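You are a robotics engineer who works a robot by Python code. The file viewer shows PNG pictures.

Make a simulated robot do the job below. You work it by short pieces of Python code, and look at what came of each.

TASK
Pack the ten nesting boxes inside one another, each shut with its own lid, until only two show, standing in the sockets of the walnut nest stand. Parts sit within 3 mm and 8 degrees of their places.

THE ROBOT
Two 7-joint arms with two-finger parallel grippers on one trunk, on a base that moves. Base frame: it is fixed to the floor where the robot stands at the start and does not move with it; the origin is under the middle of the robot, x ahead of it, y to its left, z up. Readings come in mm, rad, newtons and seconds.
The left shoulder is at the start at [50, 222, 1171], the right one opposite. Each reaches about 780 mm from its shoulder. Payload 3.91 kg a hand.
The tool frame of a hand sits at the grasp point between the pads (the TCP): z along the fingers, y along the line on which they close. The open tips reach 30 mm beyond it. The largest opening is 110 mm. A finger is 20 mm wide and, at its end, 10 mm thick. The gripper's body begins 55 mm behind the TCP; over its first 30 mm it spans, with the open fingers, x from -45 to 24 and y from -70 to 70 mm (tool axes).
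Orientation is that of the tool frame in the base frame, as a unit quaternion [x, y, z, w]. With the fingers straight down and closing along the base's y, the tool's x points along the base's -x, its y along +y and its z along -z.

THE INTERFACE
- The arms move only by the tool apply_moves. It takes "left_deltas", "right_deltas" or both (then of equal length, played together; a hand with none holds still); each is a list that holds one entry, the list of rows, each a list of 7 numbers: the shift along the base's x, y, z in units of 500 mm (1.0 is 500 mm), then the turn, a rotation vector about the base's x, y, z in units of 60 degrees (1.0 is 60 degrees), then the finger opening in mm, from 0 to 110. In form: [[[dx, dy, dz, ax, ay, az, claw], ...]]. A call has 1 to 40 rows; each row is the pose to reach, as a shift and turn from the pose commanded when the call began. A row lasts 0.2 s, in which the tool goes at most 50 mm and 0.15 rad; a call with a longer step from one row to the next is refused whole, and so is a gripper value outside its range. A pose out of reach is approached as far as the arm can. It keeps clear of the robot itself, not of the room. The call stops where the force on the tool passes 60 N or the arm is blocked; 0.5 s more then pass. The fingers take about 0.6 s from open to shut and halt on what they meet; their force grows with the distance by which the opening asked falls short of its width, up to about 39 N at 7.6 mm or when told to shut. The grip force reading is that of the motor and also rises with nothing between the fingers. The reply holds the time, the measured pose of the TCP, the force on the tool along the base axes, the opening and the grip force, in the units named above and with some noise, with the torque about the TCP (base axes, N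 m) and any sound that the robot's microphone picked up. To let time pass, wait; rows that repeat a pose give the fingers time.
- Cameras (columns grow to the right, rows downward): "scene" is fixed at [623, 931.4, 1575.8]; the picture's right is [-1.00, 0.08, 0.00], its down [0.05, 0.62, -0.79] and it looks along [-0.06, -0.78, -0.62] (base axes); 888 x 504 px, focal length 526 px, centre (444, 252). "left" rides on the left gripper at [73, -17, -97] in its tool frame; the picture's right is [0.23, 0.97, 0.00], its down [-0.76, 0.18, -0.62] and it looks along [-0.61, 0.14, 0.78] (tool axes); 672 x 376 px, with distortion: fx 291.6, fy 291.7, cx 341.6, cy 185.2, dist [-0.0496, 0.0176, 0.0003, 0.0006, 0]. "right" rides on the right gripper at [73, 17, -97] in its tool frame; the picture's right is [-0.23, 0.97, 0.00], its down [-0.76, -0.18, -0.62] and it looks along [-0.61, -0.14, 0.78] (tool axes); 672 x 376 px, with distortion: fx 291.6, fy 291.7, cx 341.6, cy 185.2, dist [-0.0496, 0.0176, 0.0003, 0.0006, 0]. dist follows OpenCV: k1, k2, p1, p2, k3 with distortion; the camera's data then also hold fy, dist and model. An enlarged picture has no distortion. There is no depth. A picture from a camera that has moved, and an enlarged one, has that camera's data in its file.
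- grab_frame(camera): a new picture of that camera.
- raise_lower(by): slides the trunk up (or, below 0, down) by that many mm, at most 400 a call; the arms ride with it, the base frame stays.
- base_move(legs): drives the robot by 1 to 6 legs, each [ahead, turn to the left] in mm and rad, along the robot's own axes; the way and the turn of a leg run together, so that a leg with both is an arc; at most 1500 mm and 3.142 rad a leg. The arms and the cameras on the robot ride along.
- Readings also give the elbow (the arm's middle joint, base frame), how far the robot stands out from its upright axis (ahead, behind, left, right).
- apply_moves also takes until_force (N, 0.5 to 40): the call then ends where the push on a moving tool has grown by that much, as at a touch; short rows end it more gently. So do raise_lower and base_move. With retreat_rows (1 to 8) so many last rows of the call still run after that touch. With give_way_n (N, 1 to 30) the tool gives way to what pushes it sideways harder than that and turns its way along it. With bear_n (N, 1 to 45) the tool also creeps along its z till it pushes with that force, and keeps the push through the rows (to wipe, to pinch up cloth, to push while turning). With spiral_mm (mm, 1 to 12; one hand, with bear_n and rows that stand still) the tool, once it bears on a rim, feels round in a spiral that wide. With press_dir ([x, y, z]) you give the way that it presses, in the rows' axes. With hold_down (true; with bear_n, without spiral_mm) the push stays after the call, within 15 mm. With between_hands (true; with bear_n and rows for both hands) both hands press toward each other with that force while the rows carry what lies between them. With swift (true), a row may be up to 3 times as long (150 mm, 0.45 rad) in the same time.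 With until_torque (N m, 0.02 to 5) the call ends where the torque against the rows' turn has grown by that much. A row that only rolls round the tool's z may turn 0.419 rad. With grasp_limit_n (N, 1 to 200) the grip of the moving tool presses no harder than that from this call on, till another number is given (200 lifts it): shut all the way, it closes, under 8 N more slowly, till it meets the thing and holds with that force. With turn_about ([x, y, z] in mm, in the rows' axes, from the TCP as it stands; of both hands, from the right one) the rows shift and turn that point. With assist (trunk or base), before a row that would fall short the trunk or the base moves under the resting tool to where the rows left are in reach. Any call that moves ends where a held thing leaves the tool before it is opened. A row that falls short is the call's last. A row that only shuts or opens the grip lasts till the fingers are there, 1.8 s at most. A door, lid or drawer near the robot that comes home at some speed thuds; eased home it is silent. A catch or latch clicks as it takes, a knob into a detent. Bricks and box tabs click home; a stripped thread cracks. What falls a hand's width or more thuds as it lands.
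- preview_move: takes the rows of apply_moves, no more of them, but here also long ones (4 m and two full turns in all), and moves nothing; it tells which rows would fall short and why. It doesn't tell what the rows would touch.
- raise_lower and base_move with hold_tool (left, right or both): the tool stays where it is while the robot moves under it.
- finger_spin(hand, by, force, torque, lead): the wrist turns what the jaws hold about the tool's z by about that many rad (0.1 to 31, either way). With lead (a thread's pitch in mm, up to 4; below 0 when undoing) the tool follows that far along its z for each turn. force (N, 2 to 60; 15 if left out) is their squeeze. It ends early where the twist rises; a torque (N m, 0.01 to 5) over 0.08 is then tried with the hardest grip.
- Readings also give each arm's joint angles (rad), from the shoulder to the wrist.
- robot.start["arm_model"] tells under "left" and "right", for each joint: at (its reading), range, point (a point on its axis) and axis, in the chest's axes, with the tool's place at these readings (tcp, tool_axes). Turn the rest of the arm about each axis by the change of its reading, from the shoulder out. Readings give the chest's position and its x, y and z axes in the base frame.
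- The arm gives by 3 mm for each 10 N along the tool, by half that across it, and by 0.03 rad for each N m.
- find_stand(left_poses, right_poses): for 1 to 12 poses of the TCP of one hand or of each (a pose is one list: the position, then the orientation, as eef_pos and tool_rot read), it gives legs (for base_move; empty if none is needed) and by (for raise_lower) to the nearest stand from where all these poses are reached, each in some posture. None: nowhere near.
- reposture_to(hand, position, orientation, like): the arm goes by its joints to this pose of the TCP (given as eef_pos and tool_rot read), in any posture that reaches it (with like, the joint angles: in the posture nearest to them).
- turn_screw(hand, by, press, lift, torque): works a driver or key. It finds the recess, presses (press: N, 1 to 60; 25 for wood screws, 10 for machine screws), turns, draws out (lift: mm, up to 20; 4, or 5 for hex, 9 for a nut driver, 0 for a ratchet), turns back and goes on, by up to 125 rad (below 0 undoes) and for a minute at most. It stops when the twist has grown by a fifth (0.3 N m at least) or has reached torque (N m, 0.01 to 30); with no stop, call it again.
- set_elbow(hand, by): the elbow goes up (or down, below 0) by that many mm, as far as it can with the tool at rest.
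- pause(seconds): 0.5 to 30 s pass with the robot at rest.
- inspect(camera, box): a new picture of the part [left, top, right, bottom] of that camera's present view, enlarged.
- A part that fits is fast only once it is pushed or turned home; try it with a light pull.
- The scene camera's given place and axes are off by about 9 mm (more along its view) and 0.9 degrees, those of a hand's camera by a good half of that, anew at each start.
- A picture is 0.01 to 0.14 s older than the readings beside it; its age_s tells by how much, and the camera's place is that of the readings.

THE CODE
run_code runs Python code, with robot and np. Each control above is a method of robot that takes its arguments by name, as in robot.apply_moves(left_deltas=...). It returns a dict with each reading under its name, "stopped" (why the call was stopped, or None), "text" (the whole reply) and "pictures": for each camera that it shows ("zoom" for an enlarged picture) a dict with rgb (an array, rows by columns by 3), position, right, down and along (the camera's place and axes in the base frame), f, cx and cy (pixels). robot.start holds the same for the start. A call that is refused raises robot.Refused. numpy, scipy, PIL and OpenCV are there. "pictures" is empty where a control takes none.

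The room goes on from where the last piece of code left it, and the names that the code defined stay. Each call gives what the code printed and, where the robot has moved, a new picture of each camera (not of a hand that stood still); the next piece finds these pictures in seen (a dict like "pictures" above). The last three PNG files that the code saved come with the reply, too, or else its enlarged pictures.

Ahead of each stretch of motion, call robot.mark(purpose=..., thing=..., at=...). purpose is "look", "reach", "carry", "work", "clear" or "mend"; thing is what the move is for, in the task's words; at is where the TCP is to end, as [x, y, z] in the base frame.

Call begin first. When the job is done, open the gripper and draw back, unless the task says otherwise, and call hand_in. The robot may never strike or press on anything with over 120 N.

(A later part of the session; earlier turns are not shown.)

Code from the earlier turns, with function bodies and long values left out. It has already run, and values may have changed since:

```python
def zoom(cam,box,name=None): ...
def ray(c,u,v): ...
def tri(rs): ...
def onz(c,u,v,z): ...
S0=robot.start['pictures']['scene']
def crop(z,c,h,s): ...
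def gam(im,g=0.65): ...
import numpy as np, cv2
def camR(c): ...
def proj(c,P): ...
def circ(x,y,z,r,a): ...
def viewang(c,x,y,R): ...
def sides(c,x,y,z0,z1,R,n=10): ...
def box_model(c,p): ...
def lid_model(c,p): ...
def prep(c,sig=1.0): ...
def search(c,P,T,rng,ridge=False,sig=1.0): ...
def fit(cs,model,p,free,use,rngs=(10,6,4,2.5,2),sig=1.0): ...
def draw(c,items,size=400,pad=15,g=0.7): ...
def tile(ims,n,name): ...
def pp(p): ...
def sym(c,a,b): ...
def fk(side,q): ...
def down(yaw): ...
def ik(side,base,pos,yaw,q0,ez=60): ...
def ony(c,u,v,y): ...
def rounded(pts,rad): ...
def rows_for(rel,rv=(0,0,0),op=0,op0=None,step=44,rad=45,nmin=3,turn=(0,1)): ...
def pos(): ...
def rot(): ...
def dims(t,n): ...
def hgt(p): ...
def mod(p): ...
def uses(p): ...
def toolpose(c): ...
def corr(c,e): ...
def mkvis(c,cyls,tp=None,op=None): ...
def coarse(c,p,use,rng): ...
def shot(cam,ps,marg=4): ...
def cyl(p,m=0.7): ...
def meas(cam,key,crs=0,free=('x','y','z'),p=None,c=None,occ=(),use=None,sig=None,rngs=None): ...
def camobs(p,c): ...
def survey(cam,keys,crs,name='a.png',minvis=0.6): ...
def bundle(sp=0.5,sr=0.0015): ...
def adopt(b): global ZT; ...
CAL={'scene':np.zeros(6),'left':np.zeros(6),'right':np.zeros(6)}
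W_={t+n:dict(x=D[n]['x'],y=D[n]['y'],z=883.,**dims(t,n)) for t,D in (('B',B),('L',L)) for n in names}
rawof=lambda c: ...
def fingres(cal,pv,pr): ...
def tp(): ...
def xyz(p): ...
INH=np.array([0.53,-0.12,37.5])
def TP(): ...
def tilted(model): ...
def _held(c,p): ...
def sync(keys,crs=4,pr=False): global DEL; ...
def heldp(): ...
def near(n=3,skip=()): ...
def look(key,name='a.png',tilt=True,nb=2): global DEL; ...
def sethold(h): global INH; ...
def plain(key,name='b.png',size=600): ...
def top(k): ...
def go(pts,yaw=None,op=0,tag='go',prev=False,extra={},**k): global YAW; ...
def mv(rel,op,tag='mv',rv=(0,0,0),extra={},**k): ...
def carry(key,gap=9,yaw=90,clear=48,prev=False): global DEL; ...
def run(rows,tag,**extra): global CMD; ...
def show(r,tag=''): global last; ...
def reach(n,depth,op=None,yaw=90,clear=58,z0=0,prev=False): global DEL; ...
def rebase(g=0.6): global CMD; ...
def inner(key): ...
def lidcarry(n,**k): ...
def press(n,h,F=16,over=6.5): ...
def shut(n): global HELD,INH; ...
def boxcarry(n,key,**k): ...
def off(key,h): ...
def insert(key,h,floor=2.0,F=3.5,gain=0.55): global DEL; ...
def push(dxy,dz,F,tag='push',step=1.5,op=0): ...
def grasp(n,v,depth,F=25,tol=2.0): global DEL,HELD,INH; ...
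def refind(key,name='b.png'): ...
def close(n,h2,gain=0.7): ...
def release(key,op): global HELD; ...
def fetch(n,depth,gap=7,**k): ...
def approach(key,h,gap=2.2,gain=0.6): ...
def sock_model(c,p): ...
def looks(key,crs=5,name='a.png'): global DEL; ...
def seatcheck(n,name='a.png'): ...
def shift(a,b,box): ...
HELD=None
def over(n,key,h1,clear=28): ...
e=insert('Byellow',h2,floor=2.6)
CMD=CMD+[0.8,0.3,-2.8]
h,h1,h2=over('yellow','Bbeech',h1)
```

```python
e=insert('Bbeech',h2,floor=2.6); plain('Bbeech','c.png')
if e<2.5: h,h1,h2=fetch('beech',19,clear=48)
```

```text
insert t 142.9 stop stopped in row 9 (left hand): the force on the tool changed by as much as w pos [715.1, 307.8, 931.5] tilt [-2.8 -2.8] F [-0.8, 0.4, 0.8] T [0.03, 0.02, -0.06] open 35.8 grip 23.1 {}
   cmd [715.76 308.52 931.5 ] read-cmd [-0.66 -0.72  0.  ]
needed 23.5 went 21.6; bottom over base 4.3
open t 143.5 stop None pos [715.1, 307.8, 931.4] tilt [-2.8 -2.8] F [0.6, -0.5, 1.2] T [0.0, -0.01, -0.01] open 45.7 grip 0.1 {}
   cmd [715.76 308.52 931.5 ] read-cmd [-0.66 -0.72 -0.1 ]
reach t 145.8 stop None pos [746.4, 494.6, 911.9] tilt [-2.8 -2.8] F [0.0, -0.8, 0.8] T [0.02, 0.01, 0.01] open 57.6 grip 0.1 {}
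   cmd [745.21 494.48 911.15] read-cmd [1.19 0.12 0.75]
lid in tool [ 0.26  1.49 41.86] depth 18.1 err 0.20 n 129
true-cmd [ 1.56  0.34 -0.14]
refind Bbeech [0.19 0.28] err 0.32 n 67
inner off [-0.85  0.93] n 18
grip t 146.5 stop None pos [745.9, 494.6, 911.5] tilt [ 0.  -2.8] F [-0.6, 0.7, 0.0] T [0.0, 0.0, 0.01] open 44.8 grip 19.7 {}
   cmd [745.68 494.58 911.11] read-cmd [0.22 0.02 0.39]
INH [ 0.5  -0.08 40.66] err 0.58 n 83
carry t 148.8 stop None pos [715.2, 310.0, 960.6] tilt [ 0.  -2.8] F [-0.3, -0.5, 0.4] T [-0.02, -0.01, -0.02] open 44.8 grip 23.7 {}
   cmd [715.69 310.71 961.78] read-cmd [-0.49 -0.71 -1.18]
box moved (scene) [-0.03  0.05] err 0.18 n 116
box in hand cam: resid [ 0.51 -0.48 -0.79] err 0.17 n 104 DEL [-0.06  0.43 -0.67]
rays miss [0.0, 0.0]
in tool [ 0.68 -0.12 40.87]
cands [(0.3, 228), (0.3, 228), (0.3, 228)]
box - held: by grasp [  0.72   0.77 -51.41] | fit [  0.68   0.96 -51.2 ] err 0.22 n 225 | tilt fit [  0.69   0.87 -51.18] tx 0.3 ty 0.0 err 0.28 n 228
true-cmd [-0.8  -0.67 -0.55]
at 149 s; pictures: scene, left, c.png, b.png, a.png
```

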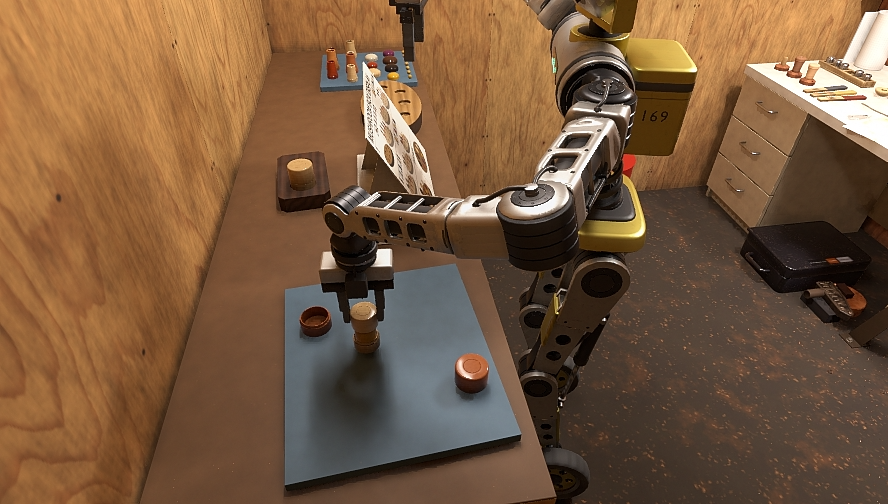

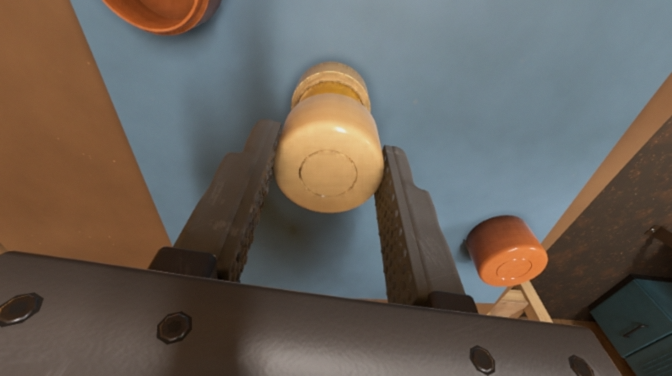

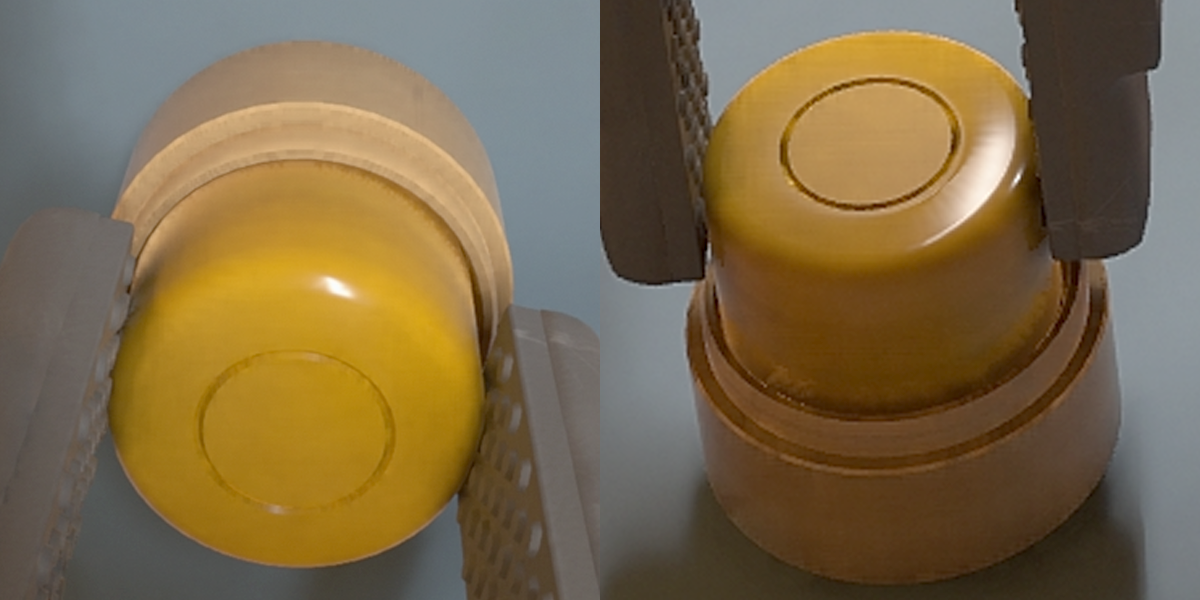

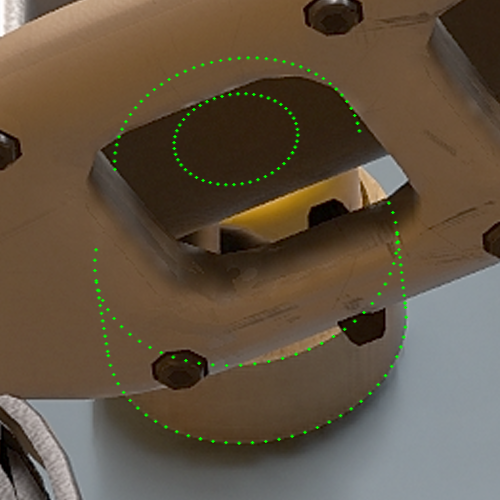

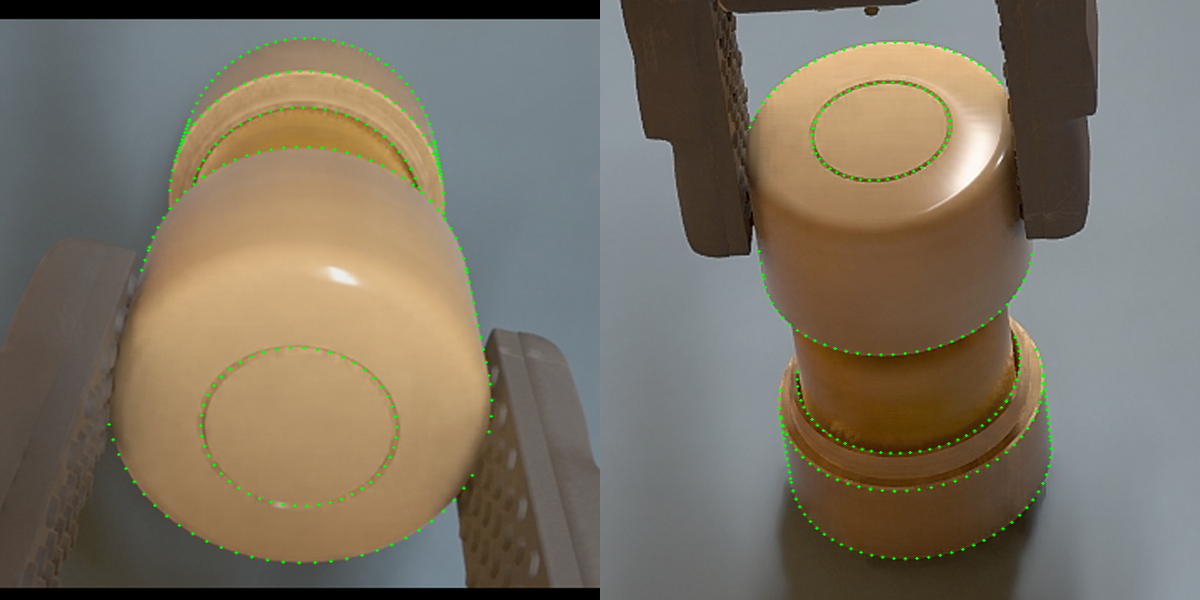

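```python
rebase(0.3)
h,h1,h2=close('beech',h2,0.55)
```

```text
near t 150.5 stop None pos [715.4, 311.5, 934.8] tilt [-2.8 -2.8] F [-0.1, -0.5, 0.0] T [-0.02, 0.01, 0.01] open 44.8 grip 23.3 {}
   cmd [715.86 311.02 935.98] read-cmd [-0.46  0.48 -1.18]
box moved (scene) [-0.13  0.15] err 0.16 n 57
box in hand cam: resid [ 0.77 -0.7  -0.59] err 0.10 n 83 DEL [ 0.13 -0.17 -2.27]
rays miss [0.0, 0.0]
in tool [ 0.71 -0.15 40.84]
cands [(0.2, 211), (0.2, 211), (0.2, 211)]
box - held: by grasp [  0.83  -1.06 -23.84] | fit [  0.78  -0.95 -23.89] err 0.26 n 213 | tilt fit [  0.8   -1.01 -23.88] tx 0.2 ty 0.0 err 0.30 n 211
press t 152.0 stop None pos [716.1, 310.6, 930.8] tilt [1.4 1.4] F [-2.0, 2.5, 12.5] T [0.09, 0.13, 0.02] open 44.8 grip 23.1 {}
   cmd [716.42 310.31 923.9 ] read-cmd [-0.32  0.29  6.9 ]
box moved (scene) [0.41 0.05] err 0.15 n 46
box in hand cam: resid [ 1.03 -0.62  0.19] err 0.09 n 42 DEL [-0.5  -0.12 -1.45]
rays miss [0.0, 0.0]
in tool [ 0.66 -0.06 41.  ]
cands [(0.3, 213)]
box - held: by grasp [ -0.34   0.45 -19.91] | fit [ -0.27   0.45 -19.77] err 0.24 n 199 | tilt fit [ -0.32   0.34 -19.75] tx 0.3 ty -0.2 err 0.24 n 213
at 152 s; pictures: scene, left, a.png, b.png
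```

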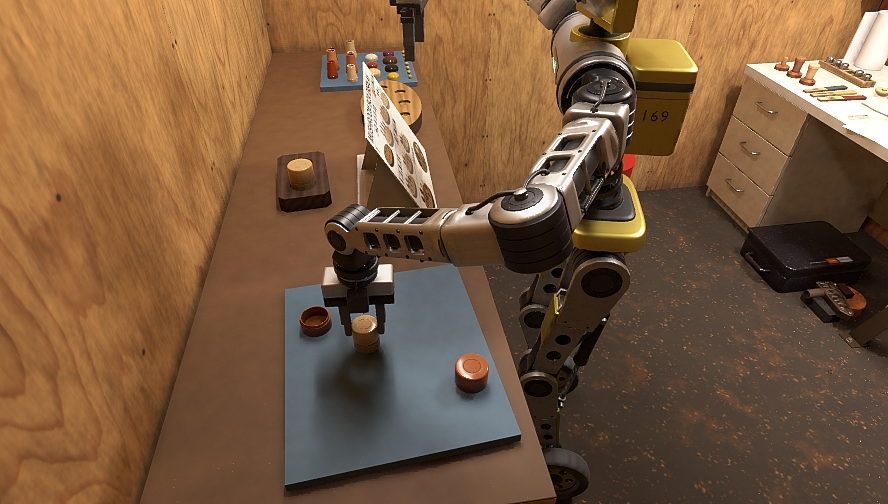

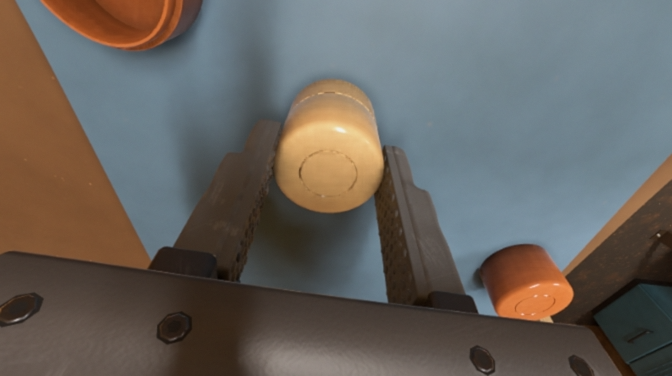

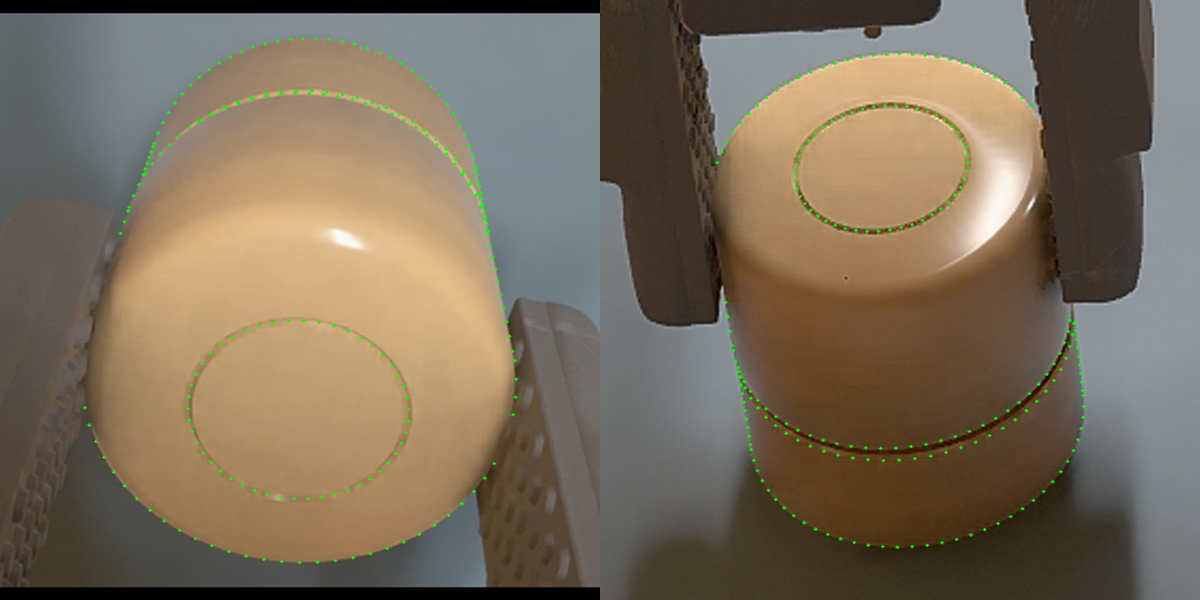

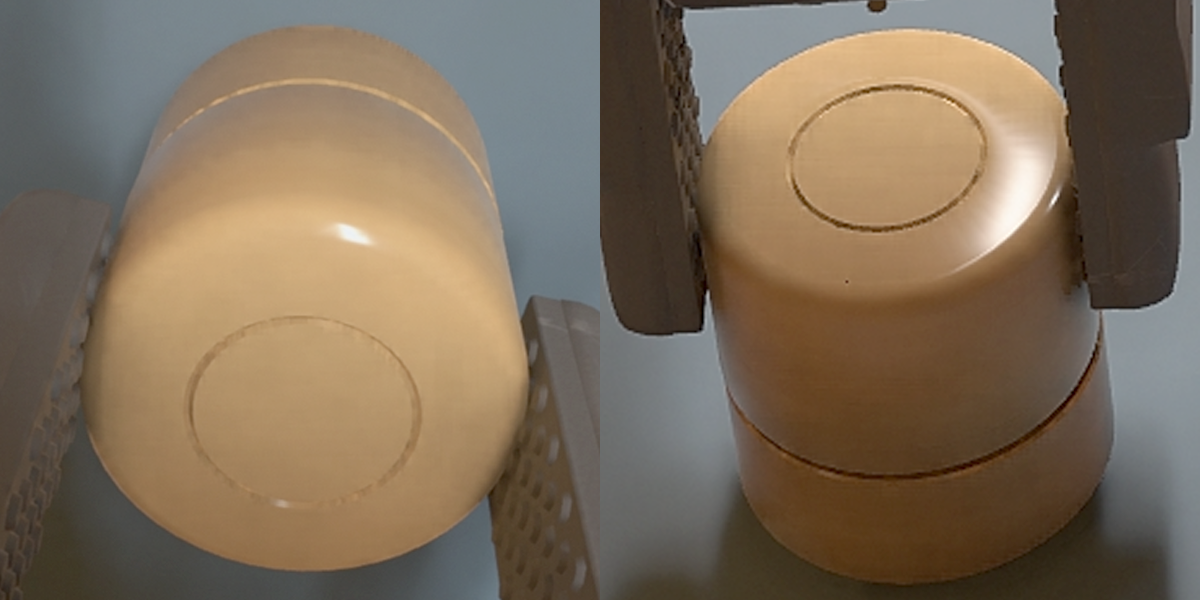

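```python
sethold(h2)
r=push((-0.3,0.35),-4.5,11,'press',step=1.5)
h,h1,h2=look('Bbeech',tilt=False,nb=1); plain('Bbeech')
```

```text
press t 152.8 stop None pos [715.9, 311.3, 929.5] tilt [4.2 1.4] F [-2.5, 1.6, 19.5] T [0.11, 0.12, -0.03] open 44.9 grip 23.3 {'heard': 'snap'}
   cmd [716.12 310.66 919.4 ] read-cmd [-0.22  0.64 10.1 ]
box moved (scene) [ 0.41 -0.31] err 0.09 n 44
box in hand cam: resid [ 0.93 -0.43 -0.26] err 0.07 n 43 DEL [-1.03  1.09 -0.88]
rays miss [0.0, 0.0]
in tool [ 0.77 -0.05 40.8 ]
cands [(-0.0, 217)]
box - held: by grasp [ -0.08   0.03 -18.54] | fit [ -0.02   0.25 -18.76] err 0.25 n 217 | tilt fit [ -0.09   0.25 -18.77] tx -0.0 ty -0.2 err 0.27 n 217
at 153 s; pictures: scene, a.png, b.png
```

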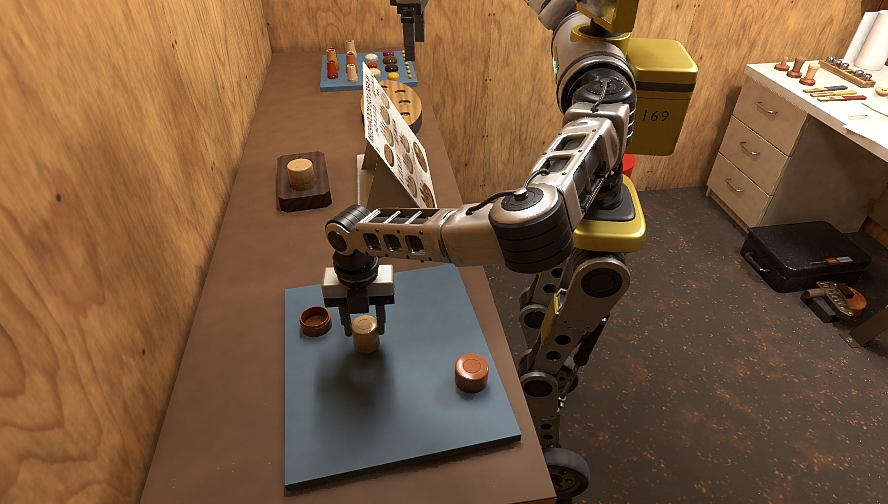

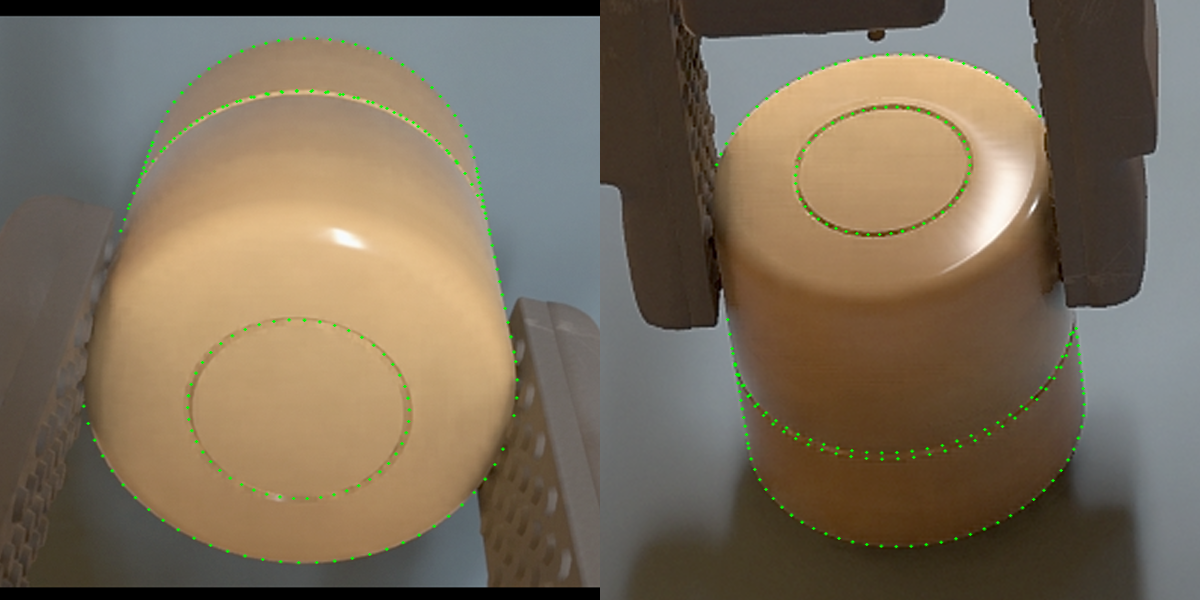

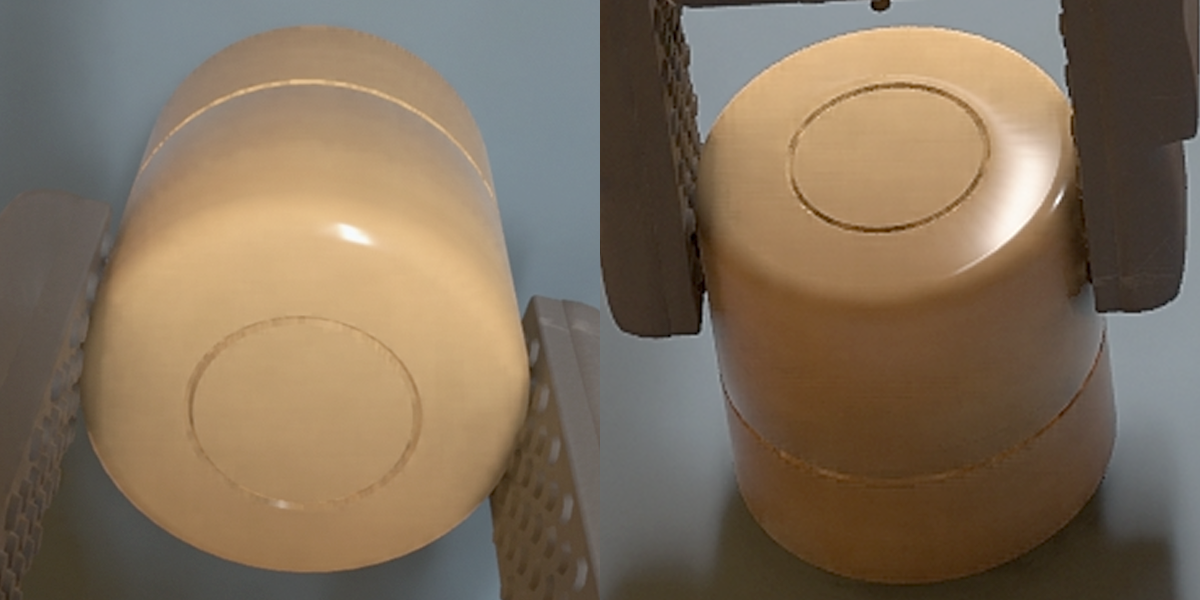

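```python
h,h1,h2=over('beech','Bterra',h1)
```

```text
carry t 154.7 stop None pos [810.0, 260.5, 961.2] tilt [ 1.4 -1.4] F [0.6, 0.1, -0.3] T [0.0, 0.03, 0.02] open 44.8 grip 23.5 {}
   cmd [809.98 262.14 962.91] read-cmd [ 0.02 -1.64 -1.71]
box moved (scene) [-0.05 -0.3 ] err 0.22 n 118
box in hand cam: resid [ 1.81 -1.85  0.04] err 0.17 n 112 DEL [ 1.04 -0.3  -1.23]
rays miss [0.1, 0.1]
in tool [ 0.51 -0.01 59.56]
cands [(-0.0, 224), (-0.0, 224), (-0.0, 224)]
box - held: by grasp [ -1.01   0.99 -32.72] | fit [ -0.97   0.72 -32.61] err 0.30 n 230 | tilt fit [ -0.82   0.74 -32.61] tx -0.0 ty 0.3 err 0.22 n 224
true-cmd [ 0.87 -1.2  -1.58]
shut height 48.95 (model 48.64) n 233
near t 155.5 stop None pos [809.4, 262.4, 957.9] tilt [ 1.4 -1.4] F [0.1, 0.1, -1.4] T [-0.03, 0.04, -0.04] open 44.8 grip 22.9 {}
   cmd [809.75 262.22 957.82] read-cmd [-0.35  0.18  0.08]
box moved (scene) [-0.02  0.04] err 0.19 n 94
box in hand cam: resid [ 1.88 -1.86  0.18] err 0.21 n 119 DEL [-0.28  0.69 -1.66]
rays miss [0.0, 0.0]
in tool [ 0.46 -0.02 59.62]
cands [(-0.0, 233), (-0.0, 233), (-0.0, 233)]
box - held: by grasp [  0.35  -0.41 -27.99] | fit [  0.19  -0.48 -27.93] err 0.25 n 237 | tilt fit [  0.32  -0.44 -27.93] tx -0.0 ty 0.2 err 0.19 n 233
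at 156 s; pictures: scene, left, a.png
```

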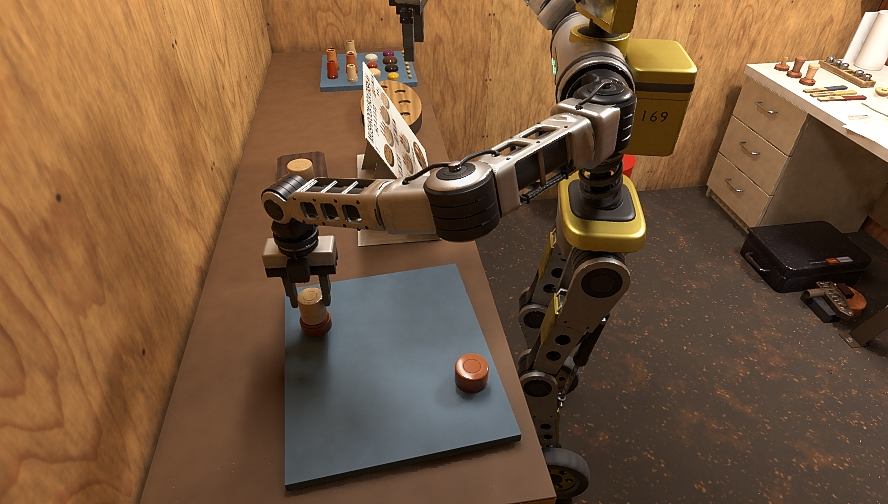

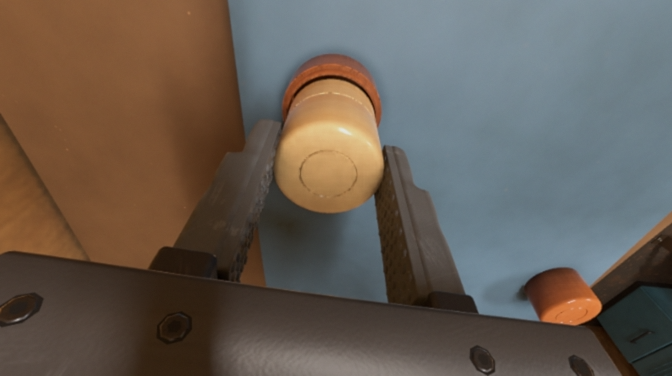

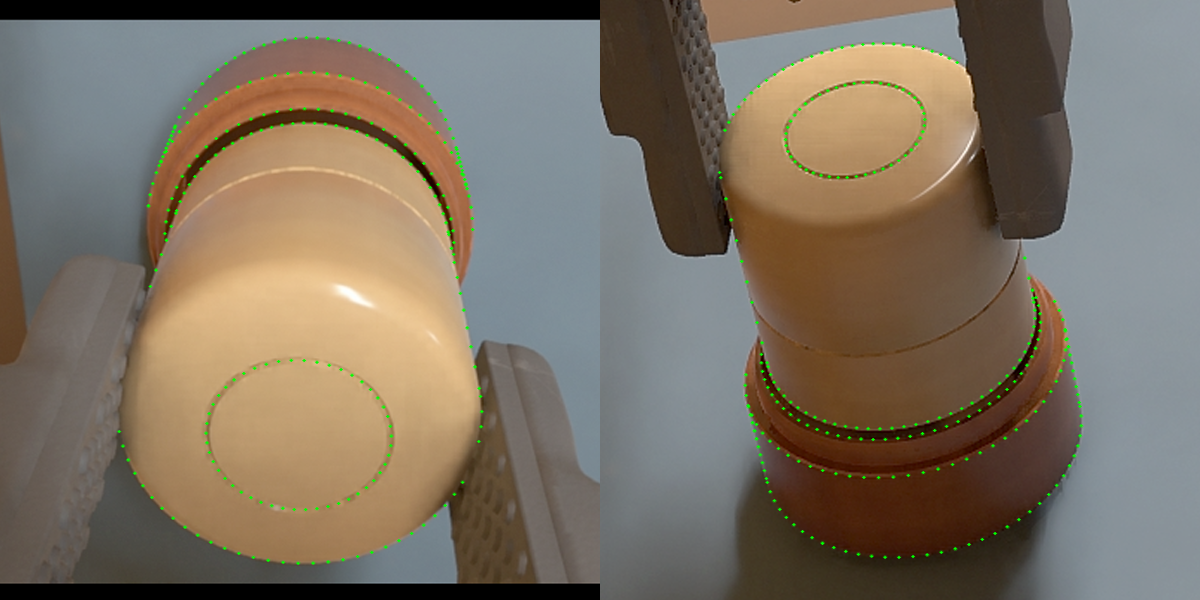

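```python
HELD['H']=48.9
e=insert('Bterra',h2,floor=2.6); plain('Bterra','c.png')
if e<2.8: h,h1,h2=fetch('terra',22,clear=50)
```

```text
insert t 158.2 stop stopped in row 9 (left hand): the force on the tool changed by as much as w pos [809.3, 263.3, 932.2] tilt [ 1.4 -1.4] F [0.2, 0.4, 0.8] T [-0.02, 0.01, -0.01] open 44.8 grip 23.1 {}
   cmd [809.92 261.98 932.2 ] read-cmd [-0.62  1.32  0.  ]
needed 25.3 went 25.7; bottom over base 3.0
open t 158.8 stop None pos [809.2, 263.4, 932.1] tilt [ 1.4 -1.4] F [0.1, 0.0, -0.5] T [0.02, 0.03, 0.01] open 54.9 grip 0.0 {}
   cmd [809.92 261.98 932.2 ] read-cmd [-0.72  1.42 -0.1 ]
reach t 161.6 stop None pos [538.6, 403.6, 914.0] tilt [ 0. -0.] F [0.7, 0.8, 0.5] T [0.03, -0.03, 0.0] open 67.6 grip 0.2 {}
   cmd [540.87 402.04 913.58] read-cmd [-2.27  1.56  0.42]
lid in tool [ 0.03 -3.02 45.62] depth 19.8 err 0.25 n 123
true-cmd [-3.05  0.2   1.2 ]
refind Bterra [-0.67  0.98] err 0.24 n 119
inner off [-0.34 -0.75] n 88
grip t 162.7 stop None pos [541.4, 403.4, 913.0] tilt [ 1.4 -1.4] F [-0.2, 0.3, 0.6] T [0.0, 0.0, -0.03] open 53.8 grip 22.9 {}
   cmd [542.37 401.6  913.14] read-cmd [-0.97  1.8  -0.14]
INH [ 0.05 -0.16 43.62] err 0.41 n 69
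carry t 165.6 stop None pos [808.4, 262.6, 973.2] tilt [ 0. -0.] F [-0.6, 0.3, -1.0] T [-0.02, 0.02, 0.0] open 53.8 grip 23.1 {}
   cmd [809.13 262.13 972.89] read-cmd [-0.73  0.47  0.31]
box moved (scene) [ 0.02 -0.01] err 0.24 n 118
box in hand cam: resid [-0.56  0.72  0.58] err 0.18 n 112 DEL [-0.56  0.72 -0.92]
rays miss [0.1, 0.1]
in tool [-0.18 -0.03 44.65]
cands [(0.0, 224), (0.0, 224), (0.0, 224)]
box - held: by grasp [  0.2   -0.46 -59.65] | fit [  0.33  -0.69 -58.62] err 0.31 n 226 | tilt fit [  0.27  -0.68 -58.61] tx 0.0 ty -0.2 err 0.29 n 224
true-cmd [-0.22  0.53 -0.45]
at 166 s; pictures: scene, left, c.png, b.png, a.png
```

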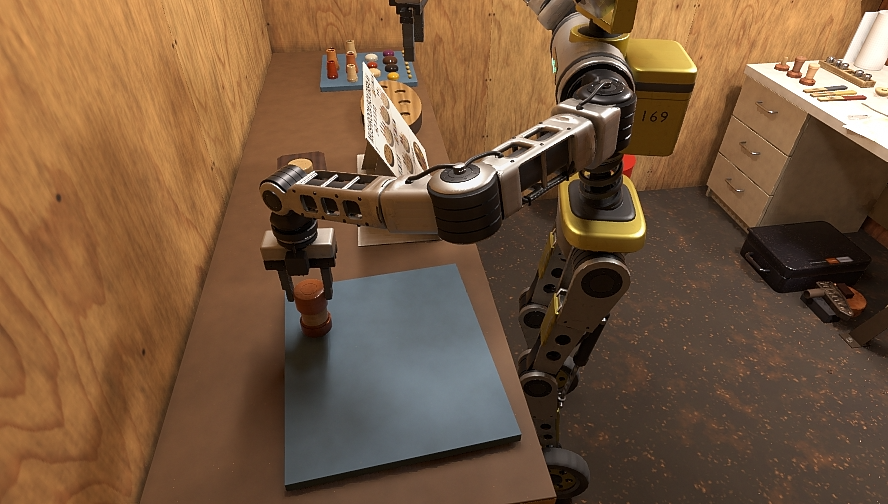

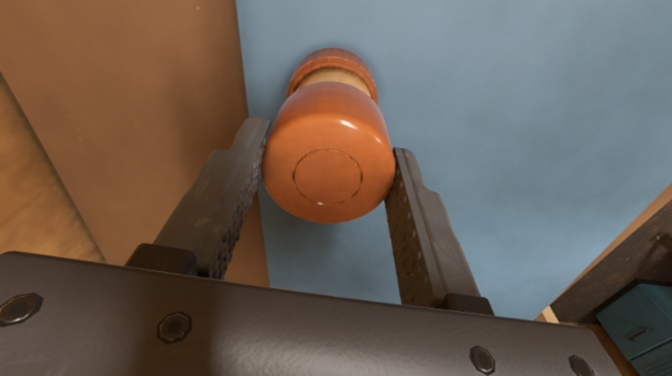

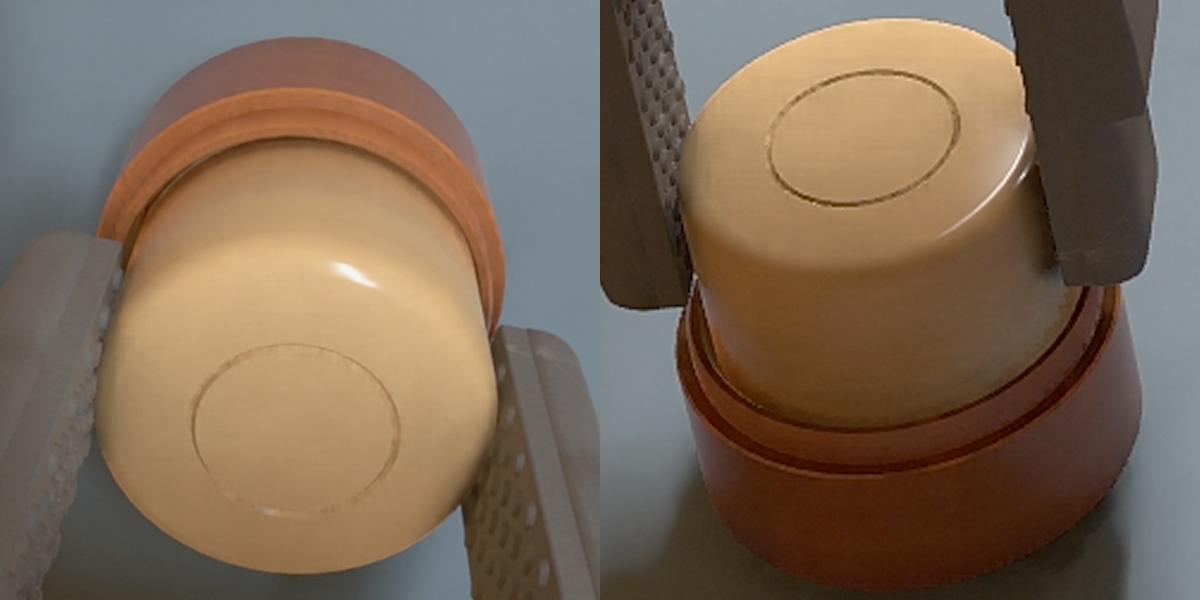

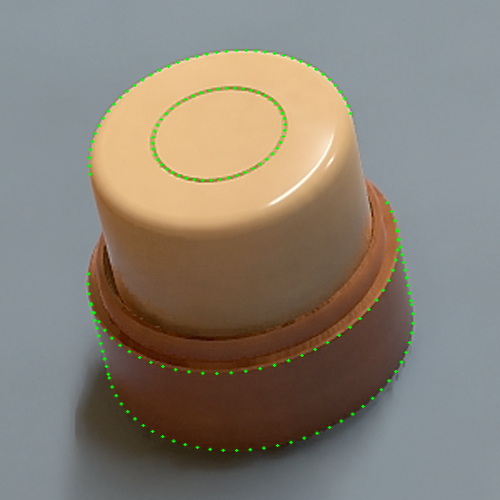

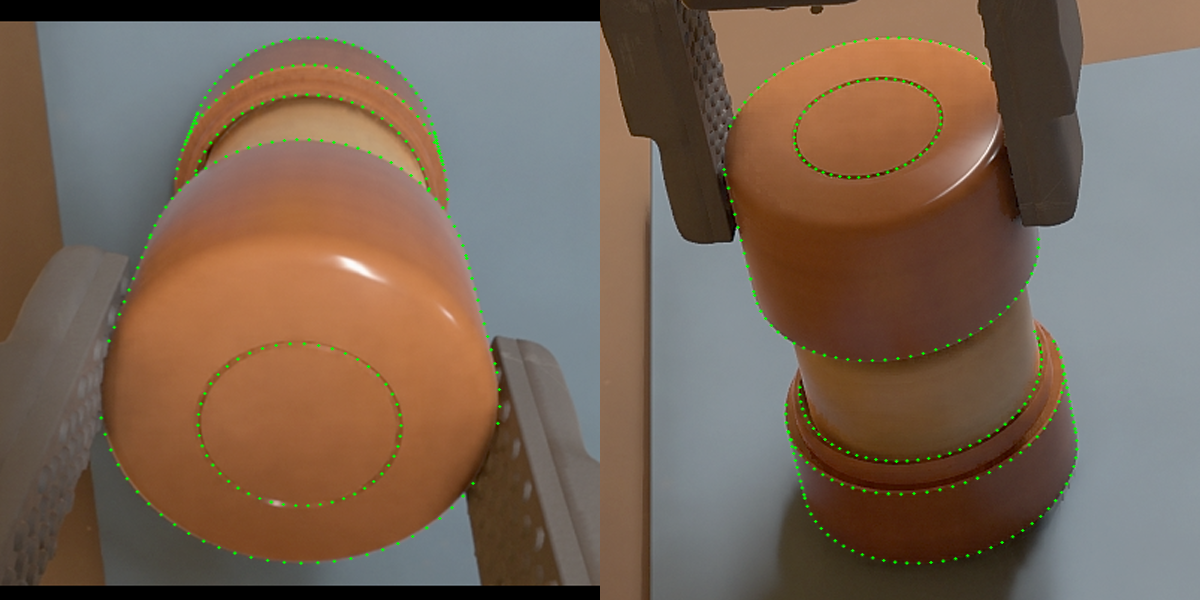

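```python
h,h1,h2=approach('Bterra',h2,gap=2.6,gain=0.6)
if off('Bterra',h2)<1.6 and abs(h2['tx'])<4.5:
    r=press('terra',h2,F=21,over=8.5); h,h1,h2=look('Bterra',tilt=False,nb=1); plain('Bterra')
print(last['left_elbow'],last['left_joint angles'],last['chest position'],last['robot x, y, heading'],last['stands out'])
```

```text
near t 167.0 stop None pos [809.0, 262.3, 943.5] tilt [-1.4 -1.4] F [0.7, 0.4, 0.2] T [-0.02, 0.01, 0.02] open 53.8 grip 23.0 {}
   cmd [809.3  261.7  942.67] read-cmd [-0.3   0.6   0.83]
box moved (scene) [-0.02  0.05] err 0.22 n 67
box in hand cam: resid [ 0.13 -1.15 -0.71] err 0.12 n 72 DEL [-0.43 -0.42 -1.63]
rays miss [0.0, 0.0]
in tool [-0.37 -0.03 45.23]
cands [(0.0, 240), (0.0, 240), (0.0, 240)]
box - held: by grasp [ -0.47   0.22 -29.65] | fit [ -0.41   0.03 -29.07] err 0.27 n 239 | tilt fit [ -0.46   0.01 -29.07] tx 0.0 ty -0.1 err 0.27 n 240
press t 169.1 stop None pos [810.2, 262.3, 935.8] tilt [2.8 0. ] F [-3.6, 1.9, 17.6] T [0.08, 0.2, 0.0] open 53.8 grip 22.9 {'heard': 'snap'}
   cmd [808.98 261.71 925.85] read-cmd [1.22 0.59 9.95]
box moved (scene) [0.45 0.15] err 0.16 n 46
box in hand cam: resid [-0.3   1.31 -0.12] err 0.04 n 43 DEL [-0.73  0.88 -1.76]
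rays miss [0.0, 0.0]
in tool [-0.32 -0.   44.82]
cands [(0.4, 232)]
box - held: by grasp [ -0.12  -0.04 -21.07] | fit [ -0.04   0.02 -21.48] err 0.34 n 230 | tilt fit [ -0.1   -0.09 -21.45] tx 0.4 ty -0.2 err 0.28 n 232
[563.6, 390.8, 1202.7] [1.415, 0.911, -1.703, 1.26, -1.585, 1.299, -1.019] [235.6, -1.1, 1234.5] [238.3, -0.4, -0.187] [570.0, 293.0, 506.0, 416.0]
at 169 s; pictures: scene, left, a.png, b.png
```

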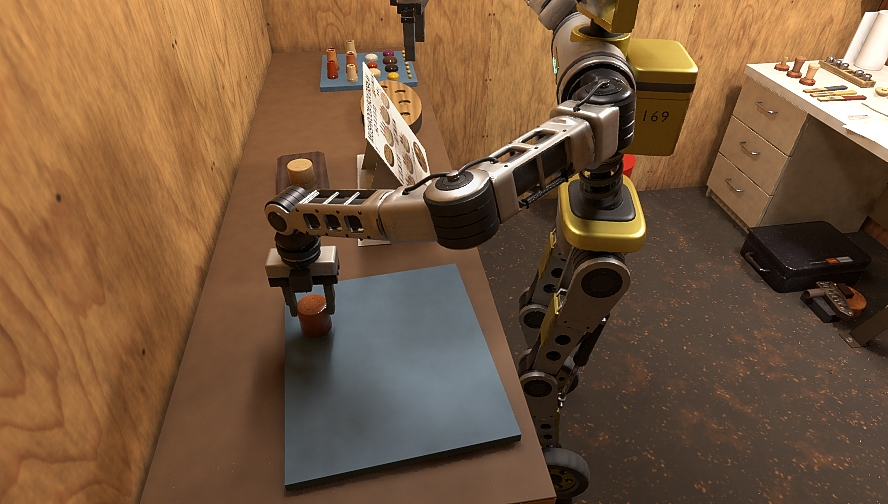

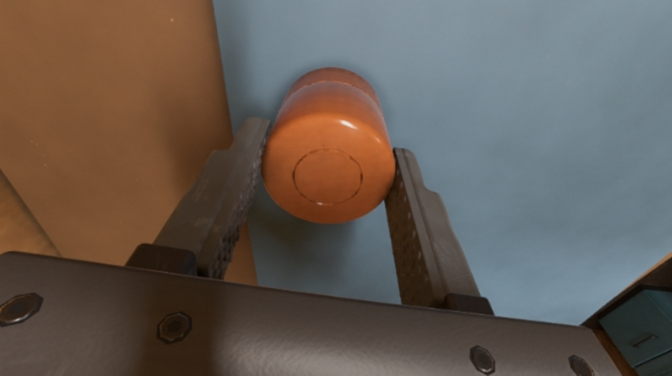

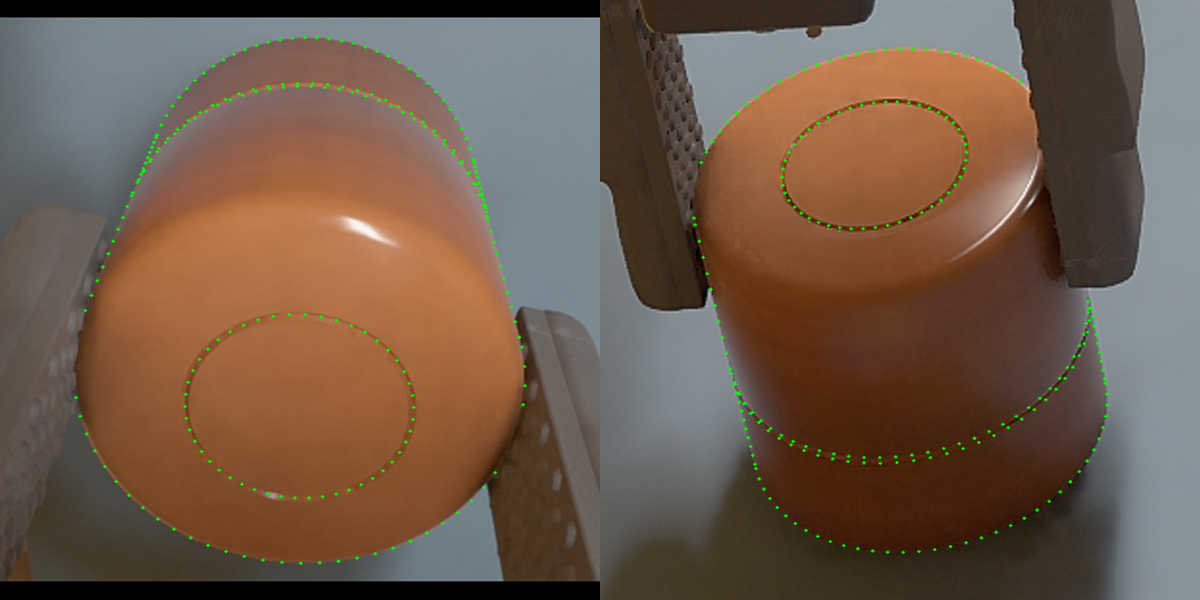

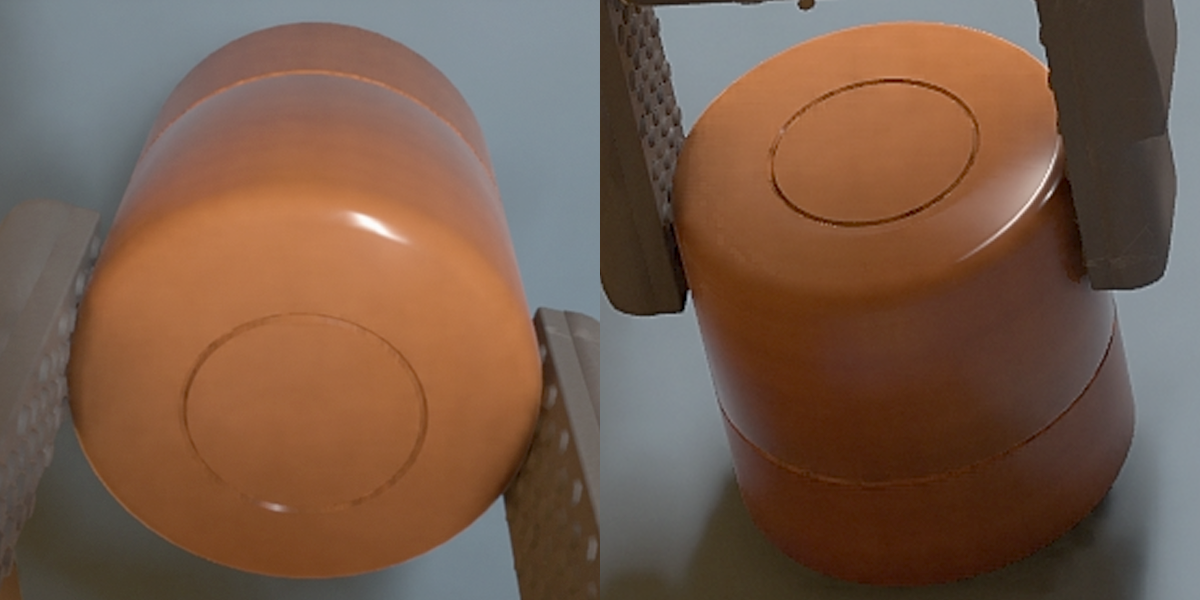

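```python
sethold(h2); shut('terra'); HELD['H']+=0.3; INH=INH+[0,0,0.3]
q=W_['Sterra']
robot.mark(purpose='carry',thing='second packed nest of boxes',at=list(map(float,xyz(q)+[0,0,INH[2]-5.6])))
go([[CMD[0],CMD[1],990],[857,300,1037]],None,0,'lift',rad=35,step=36)
assert last['stopped'] is None and last['left_opening']>52
r=robot.set_elbow(hand='left',by=75); show(r,'elbow'); print(r['left_elbow'],r['left_joint angles'])
DEL=np.array([0,0,-1.]); plain(None,'c.png')
cs0=corr(S0,CAL['scene']); print('wall foot',onz(cs0,205,280,852),onz(cs0,228,200,852))
```

```text
lift t 170.9 stop None pos [858.7, 299.4, 1039.0] tilt [ 1.4 -1.4] F [0.9, -0.1, -1.0] T [0.01, -0.01, 0.0] open 53.8 grip 22.8 {}
   cmd [ 857.  300. 1037.] read-cmd [ 1.7 -0.6  2. ]
elbow t 172.7 stop None pos [858.8, 299.4, 1038.5] tilt [ 1.4 -1.4] F [-0.1, 0.3, -1.4] T [-0.03, -0.03, -0.03] open 53.8 grip 22.8 {}
[586.5, 344.9, 1309.6] [1.962, 0.698, -2.492, 0.979, -0.922, 1.237, -1.353]
wall foot [1059.58   97.79  852.  ] [1084.78 -203.89  852.  ]
at 173 s; pictures: scene, left, c.png
```

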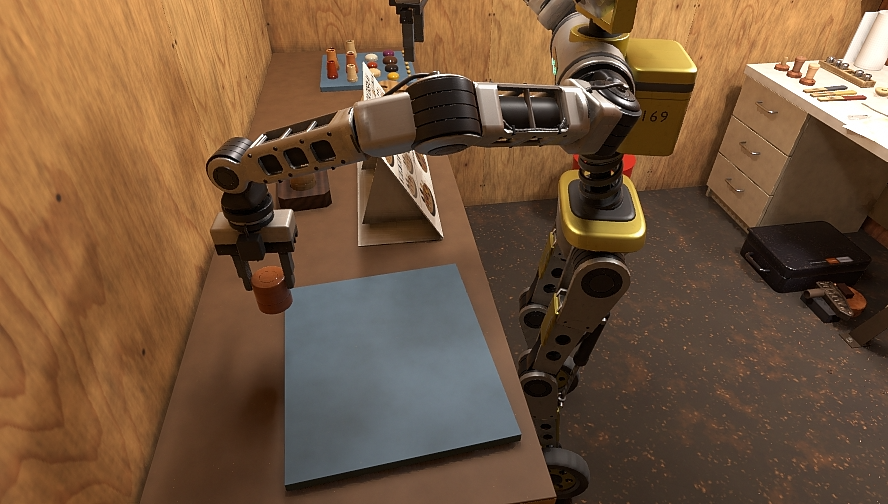

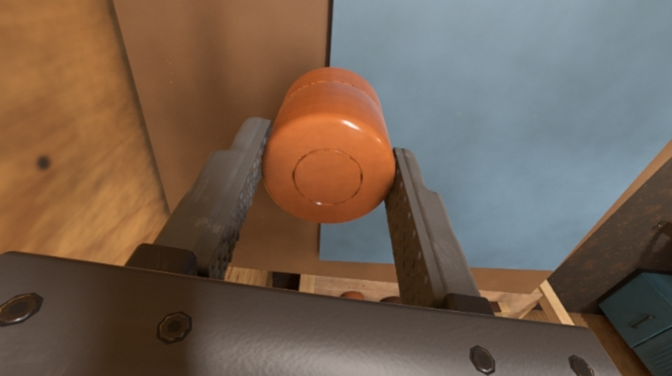

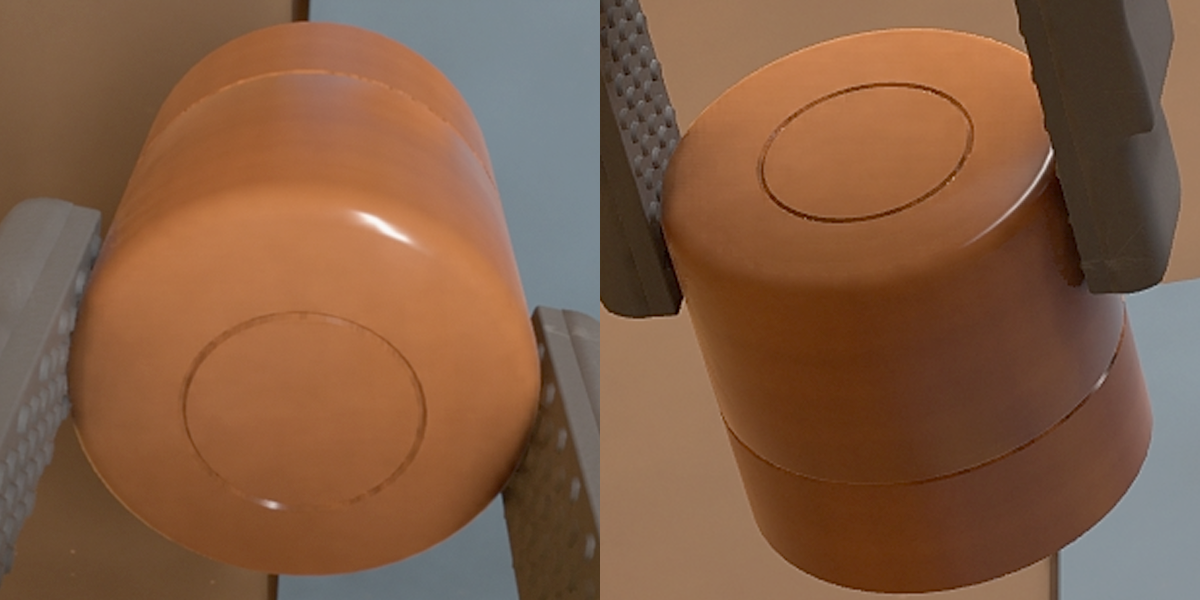

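```python
r=robot.base_move(legs=[[0,-0.872]]); show(r,'turn'); print(r['robot x, y, heading'],r['left_elbow'])
assert r['stopped'] is None
r=robot.base_move(legs=[[0,-0.32]],hold_tool='left'); show(r,'turn2'); print(r['robot x, y, heading'],r['chest position'],r['left_elbow'],r['left_joint angles'])
DEL=np.array([0,1.5,1.]); t,Rm=TP(); CMD=t.copy(); YAW=float(np.degrees(np.arctan2(-Rm[1,0],-Rm[0,0]))); print(t,YAW)
m=meas('left','Sterra',5,occ=[heldp()]); print(m and (xyz(q)-xyz(m[0]),m[0]['n'],m[0]['err']))
if m: tile([draw(m[1],[(sock_model,m[0],m[2])],600,25)],1,'a.png')
tg=xyz(q)-Rm@INH
go([[tg[0],tg[1],1015],tg+[0,0,-9]],None,0,prev=True)
```

```text
turn t 175.4 stop None pos [864.9, -283.2, 1037.8] tilt [-1.2 -2.6] F [-0.1, 0.2, -0.9] T [0.02, 0.0, -0.03] open 53.8 grip 22.9 {}
[237.7, -1.8, -1.07] [725.0, -44.0, 1310.6]
turn2 t 178.9 stop None pos [866.0, -281.1, 1037.5] tilt [ 0.7 -1.9] F [0.2, 0.4, -1.4] T [0.04, -0.03, -0.01] open 53.8 grip 22.6 {}
[237.9, -0.9, -1.38] [237.3, -0.3, 1235.5] [759.7, -12.5, 1274.7] [2.358, 1.365, -2.566, 1.34, -1.379, 1.395, -1.175]
[ 866.24 -278.39 1039.56] 40.179954629058344
(array([ 0.67,  0.1 , -0.34]), 149, 0.18372485805493505)
4 every row is in reach
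at 179 s; pictures: scene, right, left, a.png
```

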